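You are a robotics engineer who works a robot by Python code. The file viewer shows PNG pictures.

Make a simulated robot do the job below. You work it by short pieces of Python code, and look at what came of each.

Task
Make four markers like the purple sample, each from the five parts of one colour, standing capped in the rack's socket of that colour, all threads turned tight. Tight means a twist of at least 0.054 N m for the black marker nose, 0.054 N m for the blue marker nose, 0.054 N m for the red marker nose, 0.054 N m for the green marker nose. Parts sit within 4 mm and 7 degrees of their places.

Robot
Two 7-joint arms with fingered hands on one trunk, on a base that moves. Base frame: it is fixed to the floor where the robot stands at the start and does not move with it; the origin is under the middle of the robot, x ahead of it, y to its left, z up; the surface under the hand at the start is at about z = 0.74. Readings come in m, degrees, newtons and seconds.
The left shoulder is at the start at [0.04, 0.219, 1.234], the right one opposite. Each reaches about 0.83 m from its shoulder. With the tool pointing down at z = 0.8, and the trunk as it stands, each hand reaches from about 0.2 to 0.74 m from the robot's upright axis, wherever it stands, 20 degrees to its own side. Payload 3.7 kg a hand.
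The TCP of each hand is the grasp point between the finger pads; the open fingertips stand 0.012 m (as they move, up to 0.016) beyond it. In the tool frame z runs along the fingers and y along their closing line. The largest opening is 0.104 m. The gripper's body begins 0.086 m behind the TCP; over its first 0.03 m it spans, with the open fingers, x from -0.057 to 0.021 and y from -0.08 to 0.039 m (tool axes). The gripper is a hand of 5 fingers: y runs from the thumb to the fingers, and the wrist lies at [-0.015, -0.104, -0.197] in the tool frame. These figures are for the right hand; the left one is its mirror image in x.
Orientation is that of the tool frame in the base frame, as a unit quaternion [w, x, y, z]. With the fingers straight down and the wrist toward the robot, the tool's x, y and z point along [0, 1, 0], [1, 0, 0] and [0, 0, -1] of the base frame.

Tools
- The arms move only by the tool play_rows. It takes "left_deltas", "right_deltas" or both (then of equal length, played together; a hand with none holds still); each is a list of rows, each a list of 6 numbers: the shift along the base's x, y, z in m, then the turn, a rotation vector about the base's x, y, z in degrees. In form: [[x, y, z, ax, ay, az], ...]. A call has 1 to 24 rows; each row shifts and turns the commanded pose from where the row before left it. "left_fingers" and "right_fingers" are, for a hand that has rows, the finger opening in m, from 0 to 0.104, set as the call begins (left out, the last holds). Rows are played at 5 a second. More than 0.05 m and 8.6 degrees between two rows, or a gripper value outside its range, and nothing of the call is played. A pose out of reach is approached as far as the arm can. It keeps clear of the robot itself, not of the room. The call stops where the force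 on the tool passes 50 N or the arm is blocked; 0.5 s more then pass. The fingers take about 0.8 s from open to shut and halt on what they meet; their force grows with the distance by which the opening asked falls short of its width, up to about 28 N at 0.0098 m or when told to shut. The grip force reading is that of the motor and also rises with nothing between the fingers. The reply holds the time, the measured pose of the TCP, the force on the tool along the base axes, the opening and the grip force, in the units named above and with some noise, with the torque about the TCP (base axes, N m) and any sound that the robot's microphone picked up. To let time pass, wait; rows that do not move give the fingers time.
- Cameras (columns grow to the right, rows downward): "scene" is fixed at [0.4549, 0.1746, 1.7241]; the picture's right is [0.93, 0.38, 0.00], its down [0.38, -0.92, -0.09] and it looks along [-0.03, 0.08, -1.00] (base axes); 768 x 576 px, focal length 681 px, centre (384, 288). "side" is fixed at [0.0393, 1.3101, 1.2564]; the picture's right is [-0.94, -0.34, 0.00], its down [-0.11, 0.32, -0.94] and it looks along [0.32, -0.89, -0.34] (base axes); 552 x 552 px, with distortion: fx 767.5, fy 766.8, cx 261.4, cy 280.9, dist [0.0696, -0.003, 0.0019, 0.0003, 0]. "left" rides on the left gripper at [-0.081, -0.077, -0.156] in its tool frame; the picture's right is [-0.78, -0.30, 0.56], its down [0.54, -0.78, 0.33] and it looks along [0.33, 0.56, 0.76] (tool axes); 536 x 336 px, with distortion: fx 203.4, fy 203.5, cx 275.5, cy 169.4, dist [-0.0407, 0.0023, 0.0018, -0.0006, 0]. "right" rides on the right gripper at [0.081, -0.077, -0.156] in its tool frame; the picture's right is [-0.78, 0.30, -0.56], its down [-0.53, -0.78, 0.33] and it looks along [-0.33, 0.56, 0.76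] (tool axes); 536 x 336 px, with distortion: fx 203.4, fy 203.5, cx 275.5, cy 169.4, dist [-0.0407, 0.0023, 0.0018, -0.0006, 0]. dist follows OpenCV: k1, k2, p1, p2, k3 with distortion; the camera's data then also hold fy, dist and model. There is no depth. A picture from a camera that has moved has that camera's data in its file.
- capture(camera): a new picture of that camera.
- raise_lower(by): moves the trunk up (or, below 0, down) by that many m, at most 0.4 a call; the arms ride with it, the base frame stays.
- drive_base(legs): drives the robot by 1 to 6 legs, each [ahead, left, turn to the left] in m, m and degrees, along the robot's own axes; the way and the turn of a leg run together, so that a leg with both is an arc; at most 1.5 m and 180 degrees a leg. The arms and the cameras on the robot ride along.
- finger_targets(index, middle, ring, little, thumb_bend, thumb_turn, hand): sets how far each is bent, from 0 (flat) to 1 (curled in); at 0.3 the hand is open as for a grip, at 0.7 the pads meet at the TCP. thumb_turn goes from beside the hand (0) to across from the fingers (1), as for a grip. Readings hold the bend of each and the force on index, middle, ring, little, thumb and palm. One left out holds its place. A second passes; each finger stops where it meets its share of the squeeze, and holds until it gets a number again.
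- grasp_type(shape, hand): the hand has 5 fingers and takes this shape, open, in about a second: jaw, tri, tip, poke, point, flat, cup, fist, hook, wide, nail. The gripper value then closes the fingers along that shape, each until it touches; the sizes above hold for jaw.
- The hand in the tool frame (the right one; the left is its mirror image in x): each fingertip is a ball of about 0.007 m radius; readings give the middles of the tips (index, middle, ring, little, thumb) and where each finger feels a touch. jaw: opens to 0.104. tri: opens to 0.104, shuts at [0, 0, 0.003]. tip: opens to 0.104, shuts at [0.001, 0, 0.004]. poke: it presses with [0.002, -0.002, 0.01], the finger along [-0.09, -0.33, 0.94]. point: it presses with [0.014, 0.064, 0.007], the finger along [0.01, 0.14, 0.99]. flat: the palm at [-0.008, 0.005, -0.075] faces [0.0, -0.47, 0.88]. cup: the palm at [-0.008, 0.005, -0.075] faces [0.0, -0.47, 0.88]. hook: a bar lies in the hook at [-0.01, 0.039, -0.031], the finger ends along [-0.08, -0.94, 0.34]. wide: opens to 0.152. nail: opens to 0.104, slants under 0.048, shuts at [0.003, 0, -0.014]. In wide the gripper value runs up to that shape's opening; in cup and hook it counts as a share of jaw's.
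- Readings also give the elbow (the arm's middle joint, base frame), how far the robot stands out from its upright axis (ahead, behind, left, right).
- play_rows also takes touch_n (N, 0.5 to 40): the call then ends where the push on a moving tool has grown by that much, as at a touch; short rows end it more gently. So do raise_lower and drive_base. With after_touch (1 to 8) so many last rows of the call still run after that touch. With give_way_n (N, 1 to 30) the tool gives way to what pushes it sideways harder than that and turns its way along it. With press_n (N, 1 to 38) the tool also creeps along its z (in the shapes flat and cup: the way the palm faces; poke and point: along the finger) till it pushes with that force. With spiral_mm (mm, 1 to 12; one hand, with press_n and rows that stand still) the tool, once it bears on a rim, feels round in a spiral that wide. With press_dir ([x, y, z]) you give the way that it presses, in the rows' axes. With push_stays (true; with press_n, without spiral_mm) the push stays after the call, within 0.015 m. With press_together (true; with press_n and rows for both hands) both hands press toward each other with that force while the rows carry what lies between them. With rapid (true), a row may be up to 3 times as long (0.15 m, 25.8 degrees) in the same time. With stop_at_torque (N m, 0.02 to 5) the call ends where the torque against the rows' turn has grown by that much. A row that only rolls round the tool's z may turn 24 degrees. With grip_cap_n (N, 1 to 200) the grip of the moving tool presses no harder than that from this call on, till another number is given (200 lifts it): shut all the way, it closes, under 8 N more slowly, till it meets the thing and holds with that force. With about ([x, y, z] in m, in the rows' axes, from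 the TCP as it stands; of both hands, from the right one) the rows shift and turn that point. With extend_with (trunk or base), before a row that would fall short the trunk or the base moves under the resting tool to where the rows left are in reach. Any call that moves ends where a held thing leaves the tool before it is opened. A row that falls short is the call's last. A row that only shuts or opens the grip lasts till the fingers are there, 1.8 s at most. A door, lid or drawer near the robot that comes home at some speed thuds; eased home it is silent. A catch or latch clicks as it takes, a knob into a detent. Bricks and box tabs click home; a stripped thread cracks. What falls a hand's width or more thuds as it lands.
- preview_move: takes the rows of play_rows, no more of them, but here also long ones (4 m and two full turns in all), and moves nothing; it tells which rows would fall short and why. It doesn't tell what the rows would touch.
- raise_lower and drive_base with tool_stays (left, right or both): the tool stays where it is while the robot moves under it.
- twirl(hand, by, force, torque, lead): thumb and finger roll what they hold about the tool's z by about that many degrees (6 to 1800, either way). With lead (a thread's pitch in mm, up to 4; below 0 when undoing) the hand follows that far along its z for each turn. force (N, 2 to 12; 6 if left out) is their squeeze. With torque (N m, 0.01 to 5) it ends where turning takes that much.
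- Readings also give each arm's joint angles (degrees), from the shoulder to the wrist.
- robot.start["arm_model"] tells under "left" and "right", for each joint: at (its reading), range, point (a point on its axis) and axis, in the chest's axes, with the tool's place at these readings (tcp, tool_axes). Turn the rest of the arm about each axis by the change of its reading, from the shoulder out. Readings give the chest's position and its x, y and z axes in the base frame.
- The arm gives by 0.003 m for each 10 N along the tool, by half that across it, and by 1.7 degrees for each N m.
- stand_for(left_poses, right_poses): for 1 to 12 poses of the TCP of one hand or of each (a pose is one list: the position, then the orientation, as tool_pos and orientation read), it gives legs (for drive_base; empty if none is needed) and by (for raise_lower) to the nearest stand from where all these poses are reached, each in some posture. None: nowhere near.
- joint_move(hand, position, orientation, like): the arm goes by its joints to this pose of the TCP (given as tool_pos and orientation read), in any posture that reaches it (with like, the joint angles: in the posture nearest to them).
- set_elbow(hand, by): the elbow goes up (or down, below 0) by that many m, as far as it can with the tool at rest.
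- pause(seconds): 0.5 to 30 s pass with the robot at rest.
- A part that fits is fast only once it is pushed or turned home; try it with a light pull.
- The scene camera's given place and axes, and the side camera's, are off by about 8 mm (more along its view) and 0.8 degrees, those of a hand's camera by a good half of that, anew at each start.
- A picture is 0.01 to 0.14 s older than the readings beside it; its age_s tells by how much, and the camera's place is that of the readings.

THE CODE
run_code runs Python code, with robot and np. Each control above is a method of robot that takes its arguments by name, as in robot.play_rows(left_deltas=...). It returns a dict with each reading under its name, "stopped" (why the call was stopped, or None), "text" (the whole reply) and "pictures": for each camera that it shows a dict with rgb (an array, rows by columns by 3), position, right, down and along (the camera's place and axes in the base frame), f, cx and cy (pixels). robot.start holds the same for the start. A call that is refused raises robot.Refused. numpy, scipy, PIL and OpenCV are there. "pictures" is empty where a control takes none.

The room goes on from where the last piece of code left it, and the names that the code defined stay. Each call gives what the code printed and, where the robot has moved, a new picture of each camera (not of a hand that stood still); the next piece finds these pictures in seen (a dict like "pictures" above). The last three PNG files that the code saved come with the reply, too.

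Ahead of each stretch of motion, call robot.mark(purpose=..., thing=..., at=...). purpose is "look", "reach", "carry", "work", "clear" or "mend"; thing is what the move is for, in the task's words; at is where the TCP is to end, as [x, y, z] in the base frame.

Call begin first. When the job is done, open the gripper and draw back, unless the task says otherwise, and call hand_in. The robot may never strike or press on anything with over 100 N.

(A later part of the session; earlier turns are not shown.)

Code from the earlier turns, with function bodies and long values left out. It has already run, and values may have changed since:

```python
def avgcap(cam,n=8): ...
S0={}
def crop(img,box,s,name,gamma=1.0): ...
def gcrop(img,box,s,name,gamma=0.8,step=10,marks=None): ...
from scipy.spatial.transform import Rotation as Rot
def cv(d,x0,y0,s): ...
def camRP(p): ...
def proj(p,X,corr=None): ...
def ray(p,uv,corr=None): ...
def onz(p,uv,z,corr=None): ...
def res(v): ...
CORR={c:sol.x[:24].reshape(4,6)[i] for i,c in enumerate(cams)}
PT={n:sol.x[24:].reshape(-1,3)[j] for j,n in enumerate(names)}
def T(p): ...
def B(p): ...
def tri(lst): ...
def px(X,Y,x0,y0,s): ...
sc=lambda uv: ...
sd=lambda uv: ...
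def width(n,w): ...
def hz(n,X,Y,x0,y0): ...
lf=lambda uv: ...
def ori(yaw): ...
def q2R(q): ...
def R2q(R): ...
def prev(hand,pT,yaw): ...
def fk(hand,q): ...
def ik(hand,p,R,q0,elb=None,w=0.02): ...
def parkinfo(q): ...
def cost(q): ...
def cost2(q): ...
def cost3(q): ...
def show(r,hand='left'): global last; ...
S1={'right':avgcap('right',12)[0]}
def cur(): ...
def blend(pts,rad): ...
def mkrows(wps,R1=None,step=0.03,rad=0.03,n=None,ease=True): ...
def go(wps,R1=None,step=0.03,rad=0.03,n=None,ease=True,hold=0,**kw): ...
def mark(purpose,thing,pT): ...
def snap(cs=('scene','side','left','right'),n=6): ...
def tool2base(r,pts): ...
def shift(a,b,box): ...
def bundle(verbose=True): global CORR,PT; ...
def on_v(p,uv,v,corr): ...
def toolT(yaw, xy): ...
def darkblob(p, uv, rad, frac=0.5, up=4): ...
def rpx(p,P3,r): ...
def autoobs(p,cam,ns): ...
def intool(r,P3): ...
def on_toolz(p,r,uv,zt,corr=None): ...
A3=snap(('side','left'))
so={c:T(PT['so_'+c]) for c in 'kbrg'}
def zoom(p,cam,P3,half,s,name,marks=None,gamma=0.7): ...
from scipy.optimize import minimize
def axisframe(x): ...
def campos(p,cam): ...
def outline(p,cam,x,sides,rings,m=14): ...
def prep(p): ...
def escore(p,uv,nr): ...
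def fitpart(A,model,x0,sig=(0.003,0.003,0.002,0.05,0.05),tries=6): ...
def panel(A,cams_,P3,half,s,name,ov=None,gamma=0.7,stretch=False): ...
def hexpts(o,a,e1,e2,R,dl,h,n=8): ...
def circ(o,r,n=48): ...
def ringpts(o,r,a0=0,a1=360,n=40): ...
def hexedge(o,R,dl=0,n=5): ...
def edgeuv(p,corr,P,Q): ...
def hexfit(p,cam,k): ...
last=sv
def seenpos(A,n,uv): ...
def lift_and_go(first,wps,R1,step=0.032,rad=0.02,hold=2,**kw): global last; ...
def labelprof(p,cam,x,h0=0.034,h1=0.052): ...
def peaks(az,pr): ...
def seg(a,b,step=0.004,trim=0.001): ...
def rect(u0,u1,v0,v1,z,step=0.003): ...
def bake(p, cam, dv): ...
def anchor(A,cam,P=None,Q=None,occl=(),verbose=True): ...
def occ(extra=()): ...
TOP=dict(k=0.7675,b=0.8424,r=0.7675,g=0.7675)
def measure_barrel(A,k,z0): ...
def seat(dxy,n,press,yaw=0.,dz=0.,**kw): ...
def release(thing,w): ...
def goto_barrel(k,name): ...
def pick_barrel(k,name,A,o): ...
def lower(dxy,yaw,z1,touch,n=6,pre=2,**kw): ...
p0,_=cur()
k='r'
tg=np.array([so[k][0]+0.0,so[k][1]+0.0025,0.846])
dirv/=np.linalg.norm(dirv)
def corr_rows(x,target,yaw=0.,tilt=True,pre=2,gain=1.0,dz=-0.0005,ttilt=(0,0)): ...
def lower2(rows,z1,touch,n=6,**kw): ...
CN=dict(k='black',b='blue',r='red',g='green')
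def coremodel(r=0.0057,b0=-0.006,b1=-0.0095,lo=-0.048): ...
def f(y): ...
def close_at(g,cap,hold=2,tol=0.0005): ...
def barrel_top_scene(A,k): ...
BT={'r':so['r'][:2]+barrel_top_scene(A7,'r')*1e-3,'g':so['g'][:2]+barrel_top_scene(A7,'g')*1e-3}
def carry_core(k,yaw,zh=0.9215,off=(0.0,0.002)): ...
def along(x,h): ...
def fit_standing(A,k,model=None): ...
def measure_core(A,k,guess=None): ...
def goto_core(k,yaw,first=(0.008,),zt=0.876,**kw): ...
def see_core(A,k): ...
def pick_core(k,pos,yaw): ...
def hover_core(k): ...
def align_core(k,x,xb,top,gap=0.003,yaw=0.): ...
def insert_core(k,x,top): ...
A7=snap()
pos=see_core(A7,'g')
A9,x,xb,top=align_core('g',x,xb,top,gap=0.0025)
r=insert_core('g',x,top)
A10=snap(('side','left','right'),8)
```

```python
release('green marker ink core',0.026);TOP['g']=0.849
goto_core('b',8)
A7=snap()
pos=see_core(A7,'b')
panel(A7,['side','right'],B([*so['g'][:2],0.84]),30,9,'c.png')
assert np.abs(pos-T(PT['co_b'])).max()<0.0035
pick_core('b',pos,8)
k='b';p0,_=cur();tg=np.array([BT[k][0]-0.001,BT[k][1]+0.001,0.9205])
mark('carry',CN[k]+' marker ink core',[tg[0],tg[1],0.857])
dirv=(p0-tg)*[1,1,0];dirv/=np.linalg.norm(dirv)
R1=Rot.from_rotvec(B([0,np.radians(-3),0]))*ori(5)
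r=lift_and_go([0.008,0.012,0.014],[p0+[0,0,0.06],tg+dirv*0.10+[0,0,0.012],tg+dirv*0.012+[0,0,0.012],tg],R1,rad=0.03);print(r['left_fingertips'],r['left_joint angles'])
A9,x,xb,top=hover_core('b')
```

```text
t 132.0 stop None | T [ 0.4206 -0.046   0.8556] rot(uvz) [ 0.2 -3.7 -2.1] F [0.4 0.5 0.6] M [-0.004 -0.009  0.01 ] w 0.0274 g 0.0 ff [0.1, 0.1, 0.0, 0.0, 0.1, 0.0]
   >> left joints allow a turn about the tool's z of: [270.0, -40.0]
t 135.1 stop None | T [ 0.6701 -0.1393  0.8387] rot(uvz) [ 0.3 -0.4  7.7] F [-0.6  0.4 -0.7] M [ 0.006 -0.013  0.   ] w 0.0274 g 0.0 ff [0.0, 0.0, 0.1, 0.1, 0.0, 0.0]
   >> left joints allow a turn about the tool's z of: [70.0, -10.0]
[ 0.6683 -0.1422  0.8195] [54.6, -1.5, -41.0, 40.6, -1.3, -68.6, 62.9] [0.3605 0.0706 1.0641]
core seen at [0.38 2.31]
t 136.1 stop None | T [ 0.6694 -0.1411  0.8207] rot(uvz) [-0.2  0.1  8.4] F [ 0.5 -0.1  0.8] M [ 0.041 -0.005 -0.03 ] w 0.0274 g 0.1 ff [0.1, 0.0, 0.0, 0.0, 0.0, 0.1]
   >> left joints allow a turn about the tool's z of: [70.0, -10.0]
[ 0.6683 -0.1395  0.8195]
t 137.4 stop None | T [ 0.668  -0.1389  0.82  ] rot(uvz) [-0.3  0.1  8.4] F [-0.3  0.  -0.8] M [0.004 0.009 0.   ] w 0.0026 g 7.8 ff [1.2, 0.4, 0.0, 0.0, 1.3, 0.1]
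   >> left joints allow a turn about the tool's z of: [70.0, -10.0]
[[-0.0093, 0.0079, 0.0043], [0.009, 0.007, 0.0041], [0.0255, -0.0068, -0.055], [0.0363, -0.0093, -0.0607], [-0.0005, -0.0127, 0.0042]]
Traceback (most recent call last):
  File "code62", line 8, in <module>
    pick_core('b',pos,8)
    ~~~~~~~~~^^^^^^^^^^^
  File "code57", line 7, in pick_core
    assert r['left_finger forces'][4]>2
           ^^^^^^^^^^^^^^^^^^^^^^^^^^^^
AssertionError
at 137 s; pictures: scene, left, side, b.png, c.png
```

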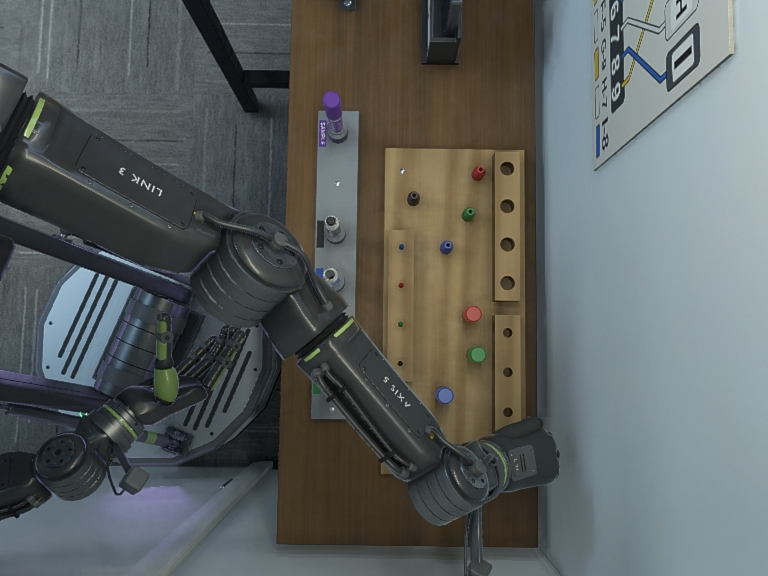

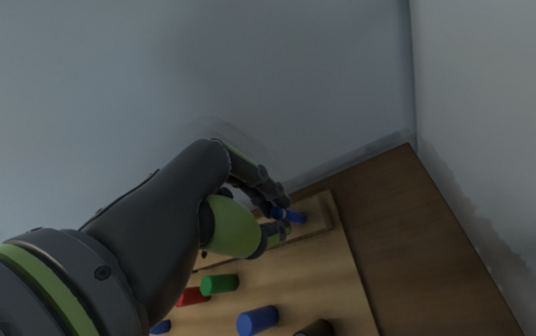

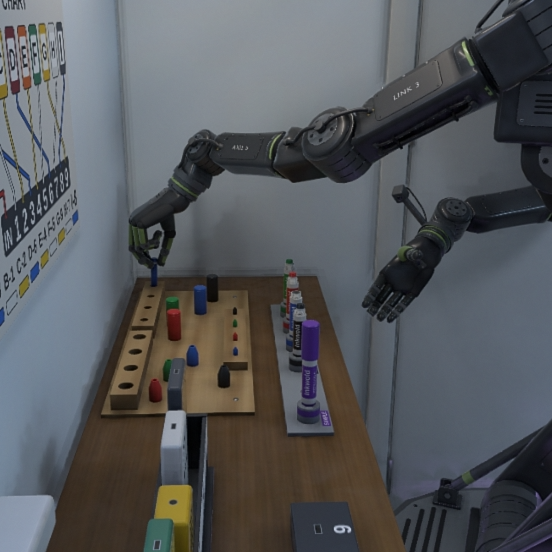

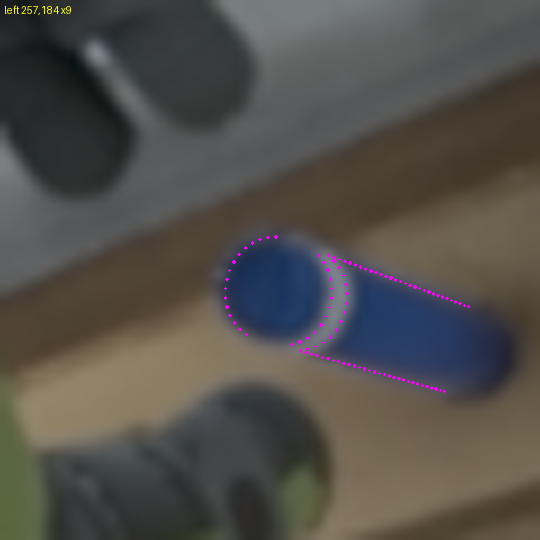

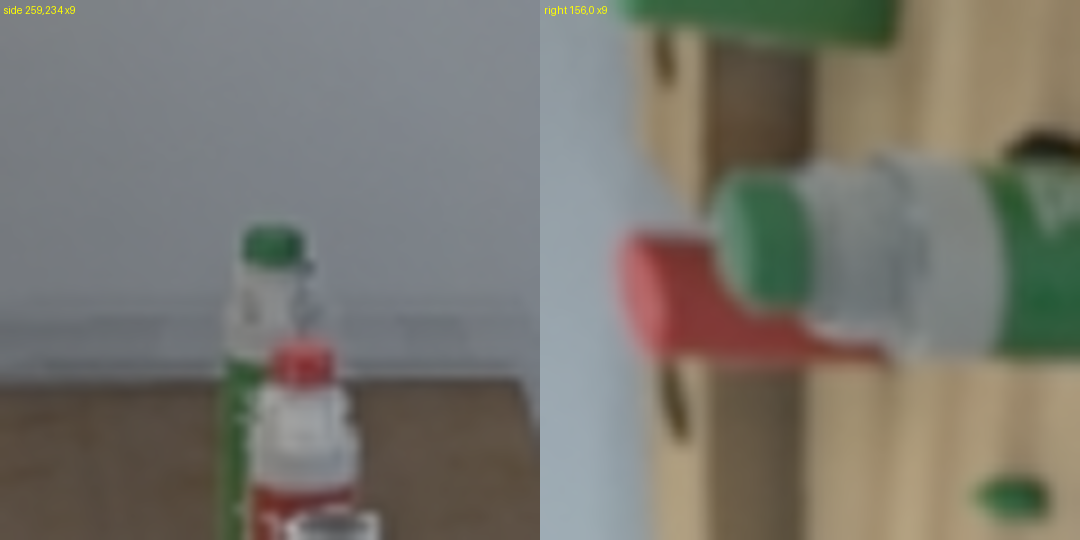

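```python
k='b';p0,_=cur();tg=np.array([BT[k][0]-0.001,BT[k][1]+0.001,0.9205])
mark('carry',CN[k]+' marker ink core',[tg[0],tg[1],0.857])
dirv=(p0-tg)*[1,1,0];dirv/=np.linalg.norm(dirv)
R1=Rot.from_rotvec(B([0,np.radians(-3),0]))*ori(5)
r=lift_and_go([0.0,0.006,0.012,0.014],[p0+[0,0,0.06],tg+dirv*0.10+[0,0,0.012],tg+dirv*0.012+[0,0,0.012],tg],R1,rad=0.03);print(r['left_fingertips'],r['left_joint angles'])
A9,x,xb,top=hover_core('b')
```

```text
t 142.4 stop None | T [0.4201 0.093  0.9207] rot(uvz) [ 0.2 -2.5  4.8] F [0.5 0.4 0. ] M [0.015 0.037 0.   ] w 0.0028 g 5.7 ff [4.7, 2.5, 0.0, 0.0, 5.4, 0.1]
   >> left joints allow a turn about the tool's z of: [280.0, -10.0]
[[-0.0093, 0.0079, 0.0043], [0.0088, 0.0054, 0.0047], [0.025, -0.0046, -0.0656], [0.0374, -0.0053, -0.0699], [-0.0002, -0.0108, 0.0026]] [13.3, 47.0, -36.9, 141.2, 7.8, -105.7, 75.2]
anchor left 598 d mm [-0.42 -0.96 -0.09] deg [-0.08  0.03 -0.1 ]
anchor right 589 d mm [ 0.16 -0.76  0.29] deg [-0.03 -0.   -0.03]
barrel foot [0.51 0.46 0.04] top [ 0.03  0.71 -0.06] tilt [-0.3   0.15]
core off mm [-1.27  1.42  6.43] tilt [-0.99 -1.56] in tool [-0.1326  0.553  -2.0117]
at 142 s; pictures: scene, left, side, a.png
```

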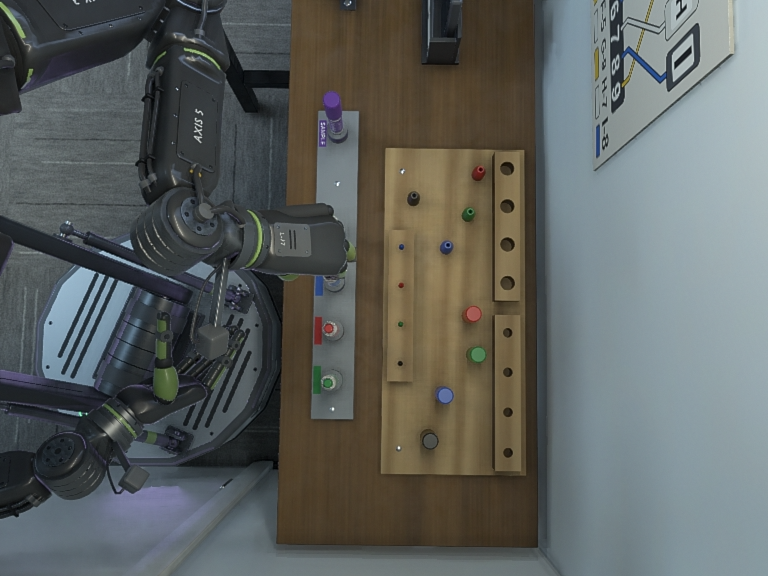

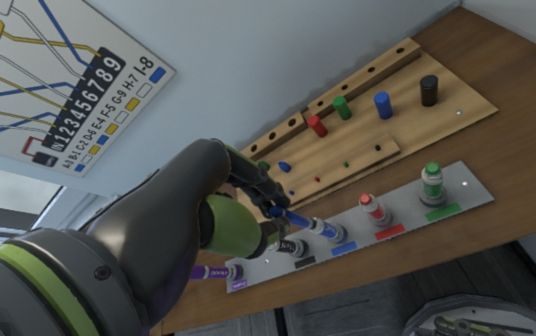

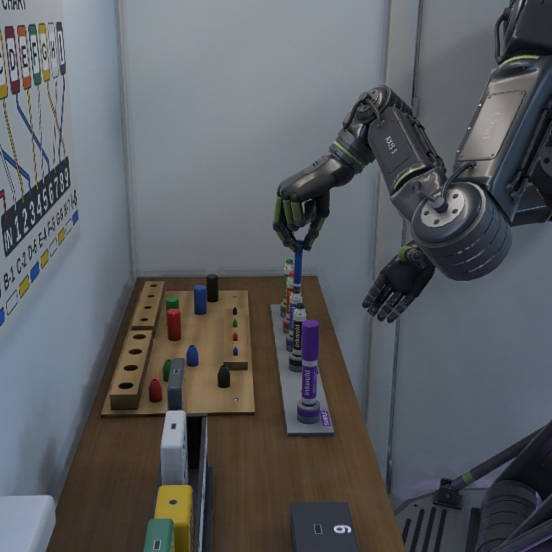

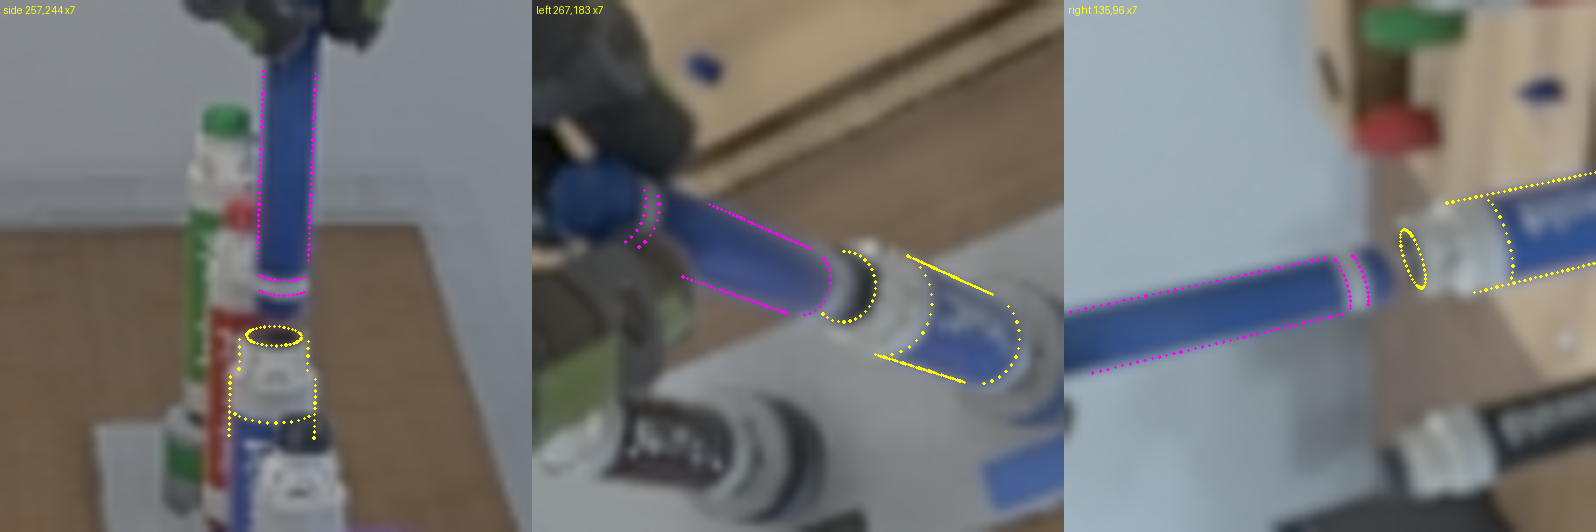

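```python
A9,x,xb,top=align_core('b',x,xb,top,gap=0.0025);print(last['left_fingertips'])
r=insert_core('b',x,top);print(T(r['left_elbow']))
A10=snap(('side','left','right'),8)
panel(A10,['side','left','right'],B(top),34,8,'b.png')
```

```text
t 143.7 stop None | T [0.4222 0.0933 0.9161] rot(uvz) [-1.6 -2.2  4.9] F [0.2 0.3 0. ] M [ 0.041 -0.005 -0.02 ] w 0.0025 g 6.8 ff [5.4, 3.1, 0.0, 0.0, 5.1, 0.0]
   >> left joints allow a turn about the tool's z of: [280.0, -10.0]
anchor left 577 d mm [-0.93 -0.19 -0.09] deg [-0.02  0.08 -0.02]
anchor right 589 d mm [ 0.16 -0.78  0.3 ] deg [-0.03 -0.01 -0.03]
barrel foot [0.21 0.21 0.28] top [0.34 0.82 0.18] tilt [0.08 0.37]
core off mm [ 0.24 -3.79  1.51] tilt [-1.44  2.49] in tool [-0.338  -0.315  -1.8958]
[[-0.0085, 0.0063, 0.0041], [0.0088, 0.0054, 0.0047], [0.025, -0.0046, -0.0656], [0.0374, -0.0053, -0.0699], [-0.0002, -0.0108, 0.0026]]
Traceback (most recent call last):
  File "code64", line 3, in <module>
    r=insert_core('b',x,top);print(T(r['left_elbow']))
  File "code58", line 7, in insert_core
    e=(top-x[:3])*[1,1,0];assert np.linalg.norm(e)<0.0016,e
                                 ^^^^^^^^^^^^^^^^^^^^^^^^
AssertionError: [-0.0002  0.0038 -0.    ]
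at 144 s; pictures: scene, left, side, a.png
```

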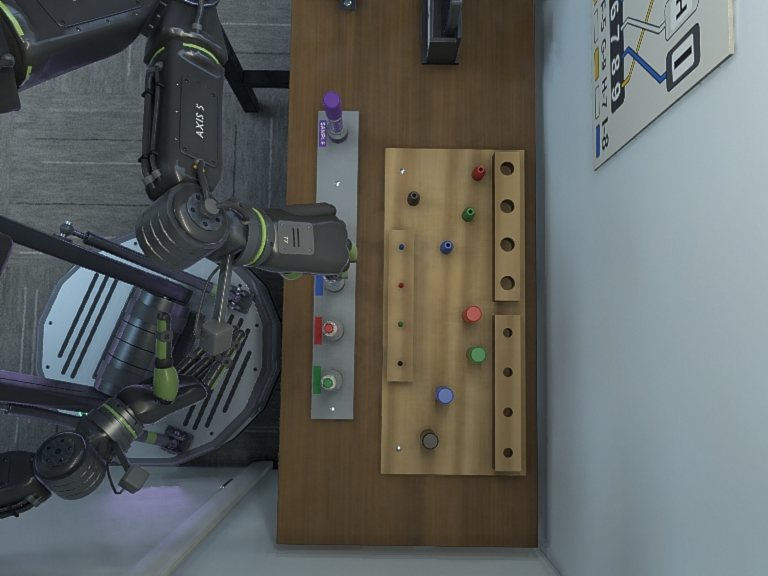

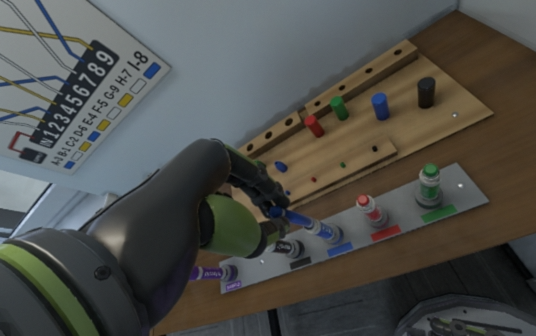

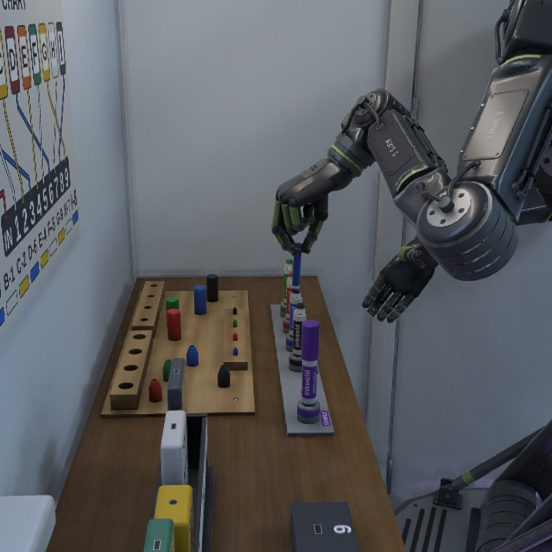

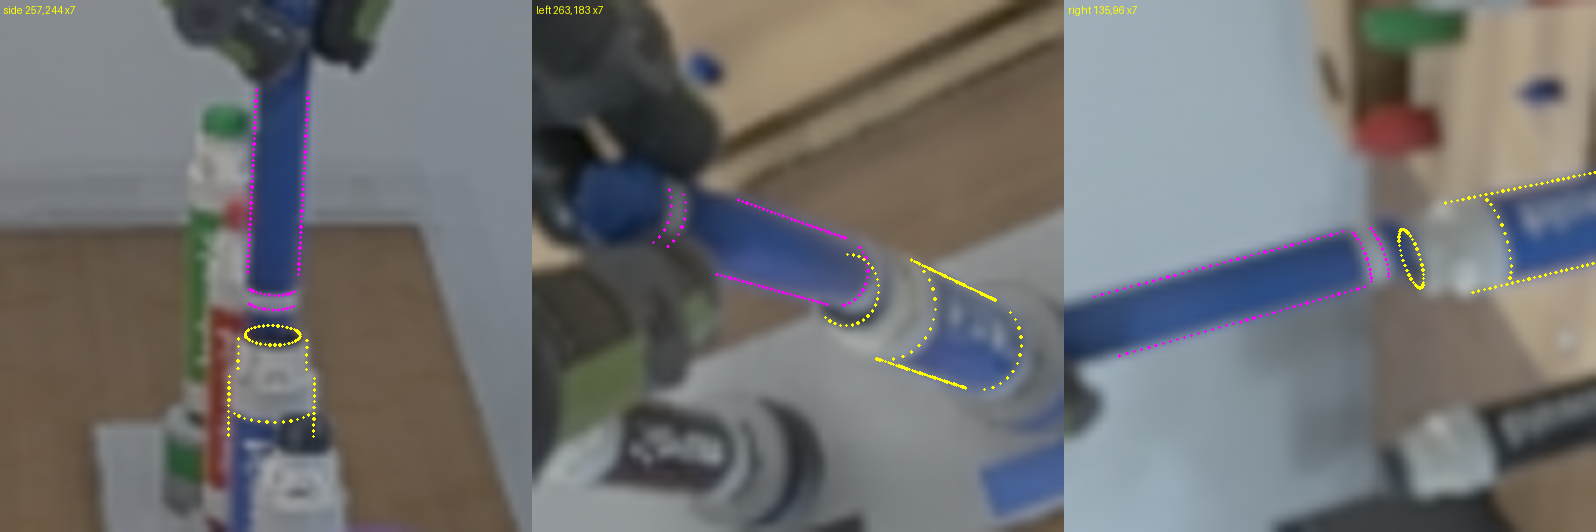

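```python
A9,x,xb,top=align_core('b',x,xb,top,gap=0.002);print(last['left_fingertips'])
r=insert_core('b',x,top);print(T(r['left_elbow']))
A10=snap(('side','left','right'),8)
panel(A10,['side','left','right'],B(top),34,8,'b.png')
```

```text
t 145.0 stop None | T [0.4233 0.0947 0.9169] rot(uvz) [ 0.7 -0.4  4.8] F [0.2 0.1 0.3] M [-0.026  0.043  0.01 ] w 0.0025 g 6.8 ff [5.4, 3.1, 0.0, 0.0, 5.2, 0.0]
   >> left joints allow a turn about the tool's z of: [270.0, -10.0]
anchor left 594 d mm [-0.26 -0.96  0.1 ] deg [-0.08  0.03 -0.02]
anchor right 589 d mm [ 0.38 -0.53  0.21] deg [-0.04 -0.01 -0.02]
barrel foot [0.57 0.51 0.2 ] top [-0.17  0.43  0.1 ] tilt [-0.46 -0.05]
core off mm [0.35 0.51 1.89] tilt [0.49 0.4 ] in tool [-0.5303  0.5968 -1.4816]
[[-0.0085, 0.0063, 0.0041], [0.0088, 0.0054, 0.0047], [0.025, -0.0046, -0.0656], [0.0374, -0.0053, -0.0699], [-0.0002, -0.0108, 0.0026]]
t 148.0 stop None | T [0.4232 0.0953 0.8579] rot(uvz) [ 0.7 -0.4  4.8] F [ 0.5 -0.1 -0.2] M [0.004 0.009 0.02 ] w 0.0025 g 6.8 ff [5.4, 3.0, 0.1, 0.0, 5.2, 0.1]
   >> left joints allow a turn about the tool's z of: [270.0, -60.0]
[[-0.0085, 0.0063, 0.0041], [0.0088, 0.0054, 0.0047], [0.025, -0.0046, -0.0656], [0.0374, -0.0053, -0.0699], [-0.0002, -0.0108, 0.0026]]
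[0.2409 0.3765 1.0095]
at 148 s; pictures: scene, left, side, a.png, b.png
```

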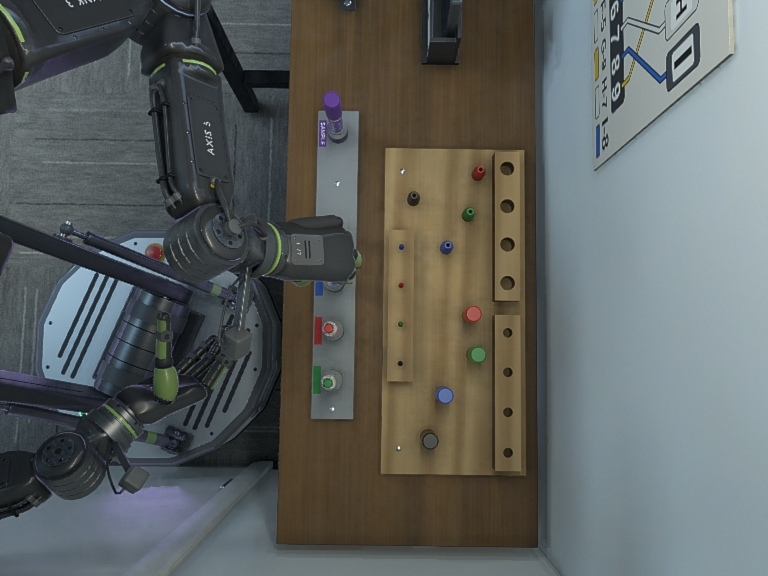

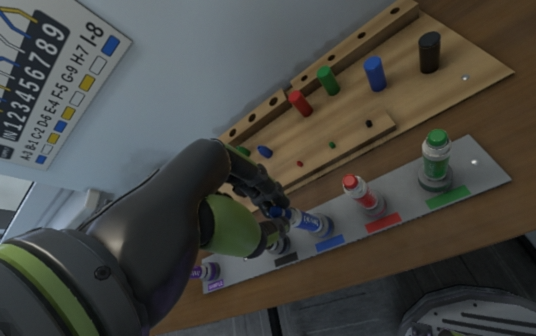

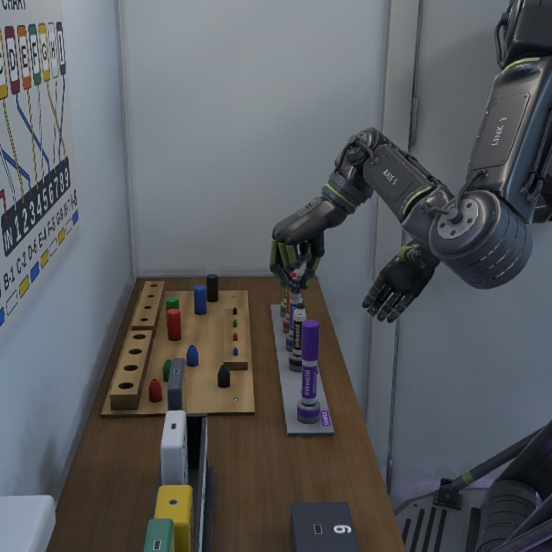

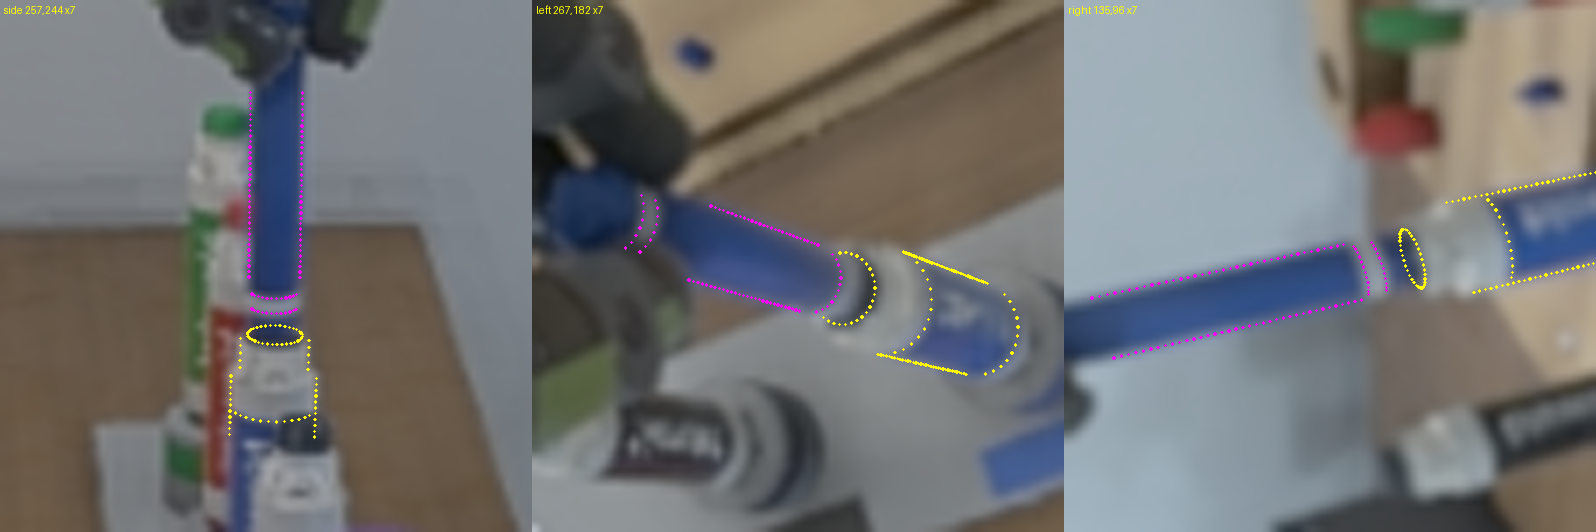

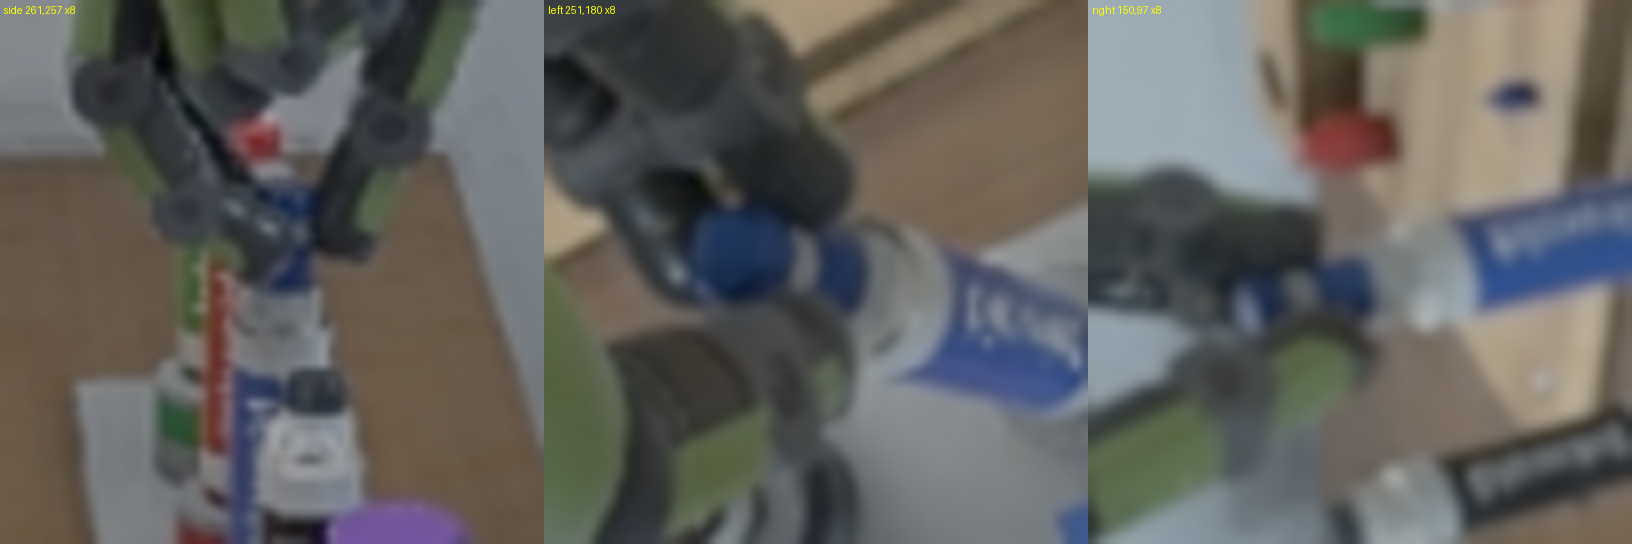

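```python
release('blue marker ink core',0.03);TOP['b']=0.849
g=T(PT['no_b']);g[2]=0.760;p0,_=cur()
mark('reach','blue marker nose',g)
r=lift_and_go([0.008],[[p0[0]+0.002,p0[1],0.878],[g[0]-0.04,g[1]-0.012,0.868],[g[0],g[1],0.812]],ori(-8),rad=0.03,hold=0)
r=robot.grasp_type(shape='tip',hand='left');show(r);print(r['left_fingertips'],r['left_joint angles'],T(r['left_elbow']))
def armclear(r=None):
    r=r or last;a,R,pts=fk('left',r['left_joint angles']);e=T(pts[3]);w=T(pts[5]);out=[]
    for nm,(u,v,z) in dict(samp=(0.423,0.3135,0.8825),**{k:(so[k][0],so[k][1],TOP[k]) for k in 'kbrg'}).items():
        P=np.array([u,v,z]);t=np.clip((P-e)@(w-e)/((w-e)@(w-e)),0,1);out.append((nm,round(float(np.linalg.norm(e+t*(w-e)-P)),3)))
    print('forearm axis to tops',out)
armclear()
A7=snap()
o=autoobs(A7['left'],'left',['no_b'])
panel(A7,['side','left'],tool2base(r,[0,0,-0.02])[0],70,5,'a.png')
panel(A7,['side','right'],B([*so['b'][:2],0.84]),30,9,'b.png')
```

```text
t 149.5 stop None | T [0.4242 0.0943 0.8572] rot(uvz) [ 0.7 -0.4  4.8] F [-0.6 -0.4  0.2] M [-0.015 -0.037  0.   ] w 0.0295 g 0.1 ff [0.0, 0.1, 0.0, 0.1, 0.0, 0.0]
   >> left joints allow a turn about the tool's z of: [270.0, -60.0]
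t 151.8 stop None | T [0.5842 0.1461 0.8096] rot(uvz) [ 0.3  0.  -7.9] F [-0.3 -0.8 -0.4] M [-0.006  0.013  0.01 ] w 0.0294 g 0.1 ff [0.0, 0.0, 0.1, 0.0, 0.0, 0.1]
   >> left joints allow a turn about the tool's z of: [150.0, -170.0]
t 152.7 stop None | T [0.5837 0.1466 0.8107] rot(uvz) [ 0.4  0.  -7.8] F [-0.7  0.6  0. ] M [-0.007 -0.019  0.   ] w 0.0929 g 0.0 ff [0.1, 0.1, 0.1, 0.0, 0.0, 0.0]
[[-0.0001, 0.0578, 0.0016], [0.0094, -0.0048, -0.043], [0.0251, -0.0075, -0.056], [0.0353, -0.0089, -0.0609], [-0.0006, -0.0588, 0.002]] [18.2, 52.0, -35.1, 98.9, 24.3, -59.4, 51.0] [0.28   0.3857 1.0435]
forearm axis to tops [('samp', 0.153), ('k', 0.171), ('b', 0.189), ('r', 0.228), ('g', 0.28)]
no_b pred [295.8 215.4] d [-1.94  0.77] dia mm [4.6 6.7]
at 153 s; pictures: scene, left, side, a.png, b.png
```

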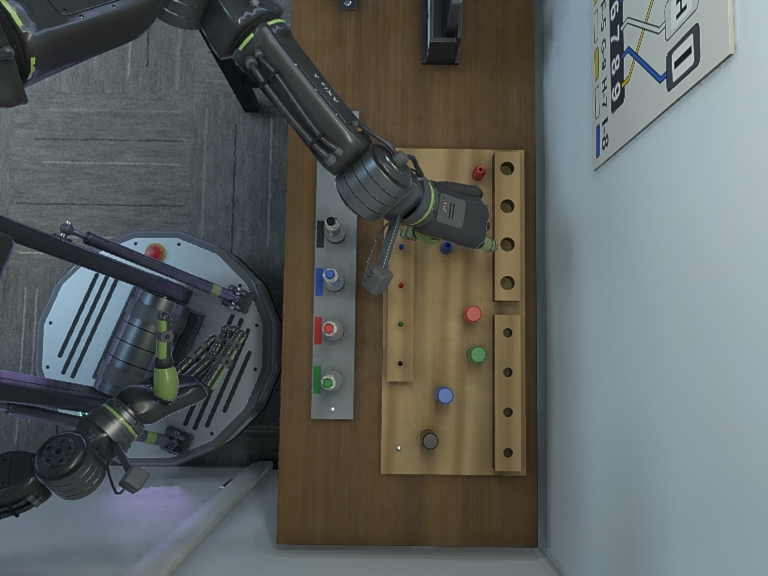

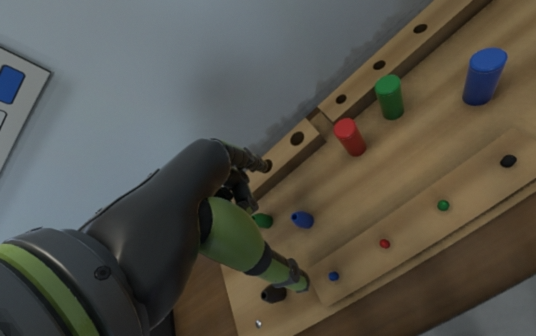

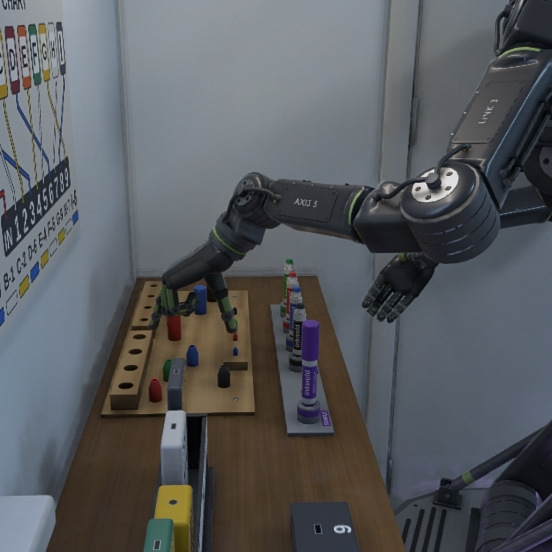

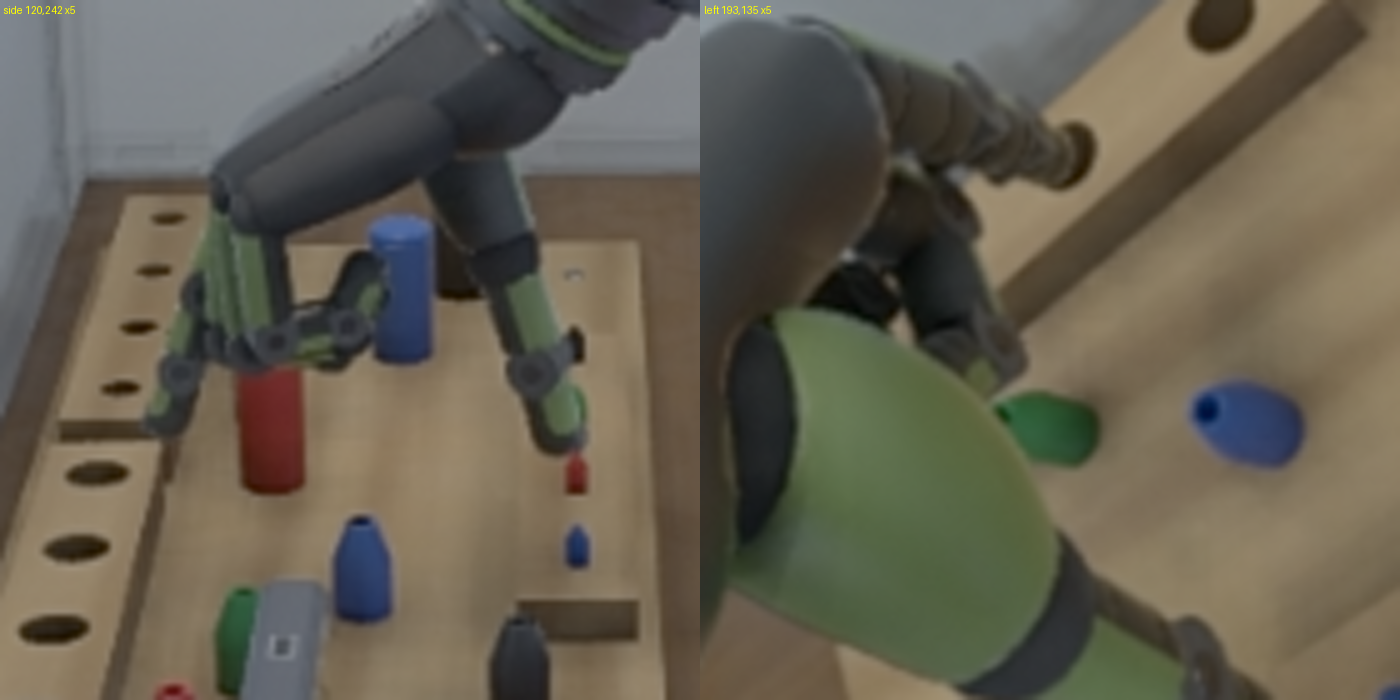

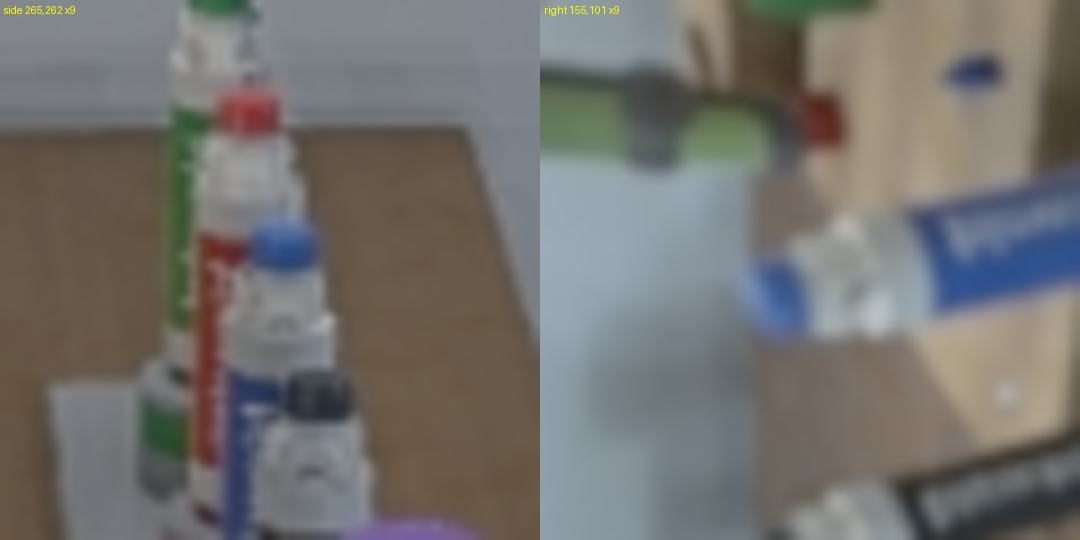

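```python
def on_toolx(p,r,uv,xt):
    t,d=ray(p,uv,CORR['left']);R=q2R(r['left_orientation']).inv()
    t=R.apply(t-np.array(r['left_tool_pos']));d=R.apply(d);return t+d*(xt-t[0])/d[0]
for nm,uv in [('DIP',px(985-700,360,193,135,5)),('PIP',px(945-700,210,193,135,5))]: print(nm,on_toolx(A7['left'],A7['r'],uv,0.006))
# nose profile from the close views
def nosemodel(r=0.0087,hc=0.016,rt=0.0047,H=0.031):
    return ([(0.001,r,hc,r),(hc+0.001,r-0.0002,H-0.001,rt)],[(0.0,r,-70,70)])
vs=[(A7['side'],'side','b'),(S0['side'],'side','r'),(S0['side'],'side','k'),(S0['side'],'side','b'),(S1['right'],'right','b'),(S1['right'],'right','k')]
def f(y): return -sum(escore(p,*outline(p,c,[*T(PT['no_'+k])[:2],0.745,0,0],*nosemodel(*(y*1e-3)))) for p,c,k in vs)
s=minimize(f,[8.7,16,4.7,31],method='Powell',bounds=[(7.5,10),(12,22),(3,6),(30,32)]);print(s.x)
gcrop(A10['right']['f32'],(150,105,215,160),14,'a.png',gamma=1.0)
gcrop(A3['left']['f32'],(380,150,536,215),8,'b.png',gamma=1.0)
```

```text
DIP [ 0.006  -0.0001 -0.0319]
PIP [ 0.006   0.0309 -0.0325]
[ 8.3989 17.8     4.5463 30.6001]
at 153 s; pictures: a.png, b.png
```

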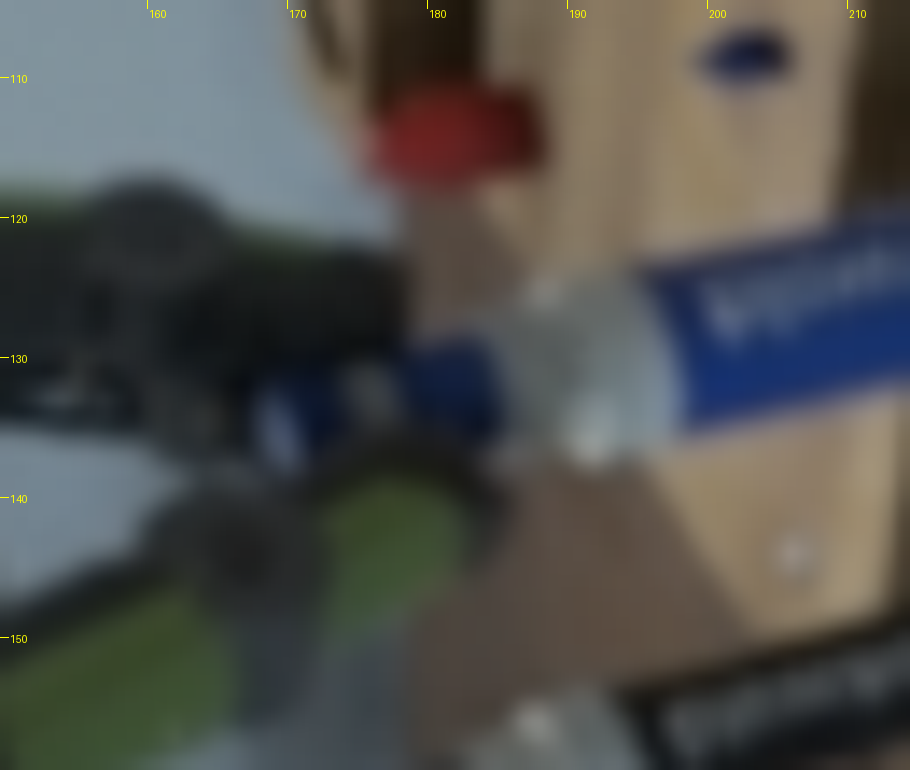

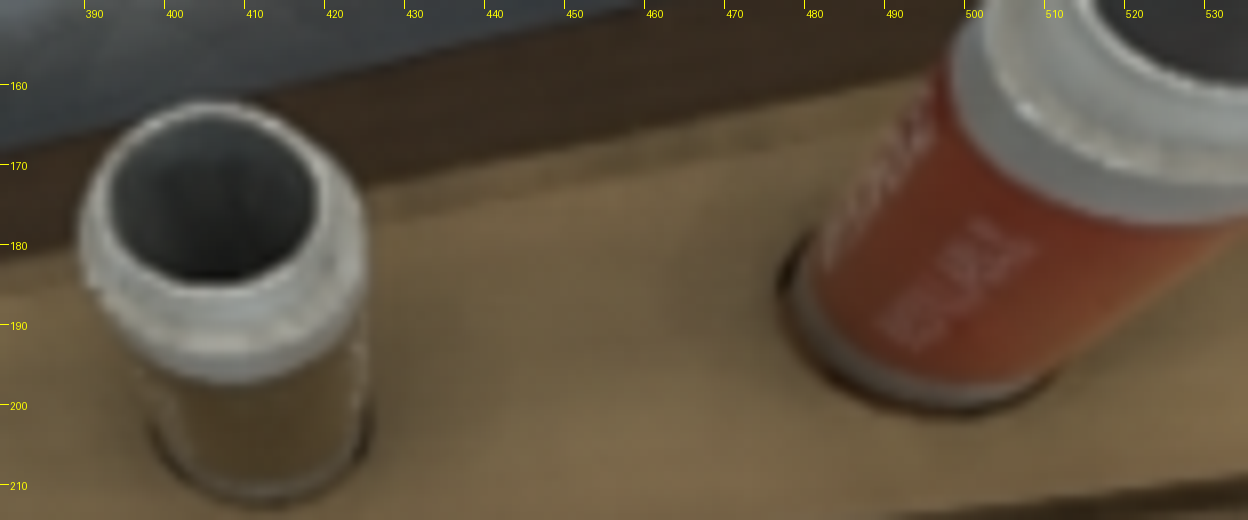

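```python
RN=0.0085
def nosemodel(r=RN,hc=0.0175,rt=0.0045,H=0.031):
    return ([(0.001,r,hc,r)],[(0.0,r,-70,70),(H,0.0027,-180,180)])
def see_nose(A,k):
    base=T(PT['no_'+k]);m=nosemodel()
    def f(y): return -escore(A['left'],*outline(A['left'],'left',[base[0]+y[0]*1e-3,base[1]+y[1]*1e-3,0.745,0,0],*m))
    b=min((minimize(f,y0,method='Nelder-Mead',options=dict(initial_simplex=np.array(y0)+np.vstack([np.zeros(2),np.eye(2)*0.7]))) for y0 in [(0,0),(1.5,1.5),(-1.5,1.5),(1.5,-1.5),(-1.5,-1.5),(0,3)]),key=lambda s:s.fun)
    pos=base+[b.x[0]*1e-3,b.x[1]*1e-3,0];print('nose seen at',b.x.round(2))
    tips=tool2base(A['r'],A['r']['left_fingertips'])[[0,4]]
    panel(A,['left'],PT['no_'+k],45,9,'b.png',{'left':[((255,0,255),outline(A['left'],'left',[pos[0],pos[1],0.745,0,0],*m)[0]),((255,255,0),proj(A['left'],tips,CORR['left']))]});return pos
g=T(PT['no_b'])+[0,0.0012,0];g[2]=0.786
r=go([g],ori(-8),n=4,hold=2,left_fingers=0.031);print(r['left_fingertips'])
A7=snap(('side','left'))
pos=see_nose(A7,'b')
panel(A7,['side'],tool2base(r,[0,0,0])[0],45,9,'a.png',{'side':[((255,255,0),proj(A7['side'],tool2base(r,r['left_fingertips']),CORR['side']))]})
```

```text
t 154.5 stop None | T [0.5829 0.1433 0.786 ] rot(uvz) [-0.3  0.1 -8.4] F [-0.2 -1.1  0.1] M [ 0.002 -0.022 -0.01 ] w 0.0311 g 0.1 ff [0.0, 0.0, 0.1, 0.1, 0.1, 0.0]
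   >> left joints allow a turn about the tool's z of: [130.0, -160.0]
[[-0.0001, 0.0205, 0.004], [0.009, -0.0038, -0.0469], [0.0251, -0.0075, -0.056], [0.036, -0.0084, -0.0615], [-0.0005, -0.0215, 0.003]]
nose seen at [-0.48  1.47]
at 154 s; pictures: scene, left, side, b.png, a.png
```

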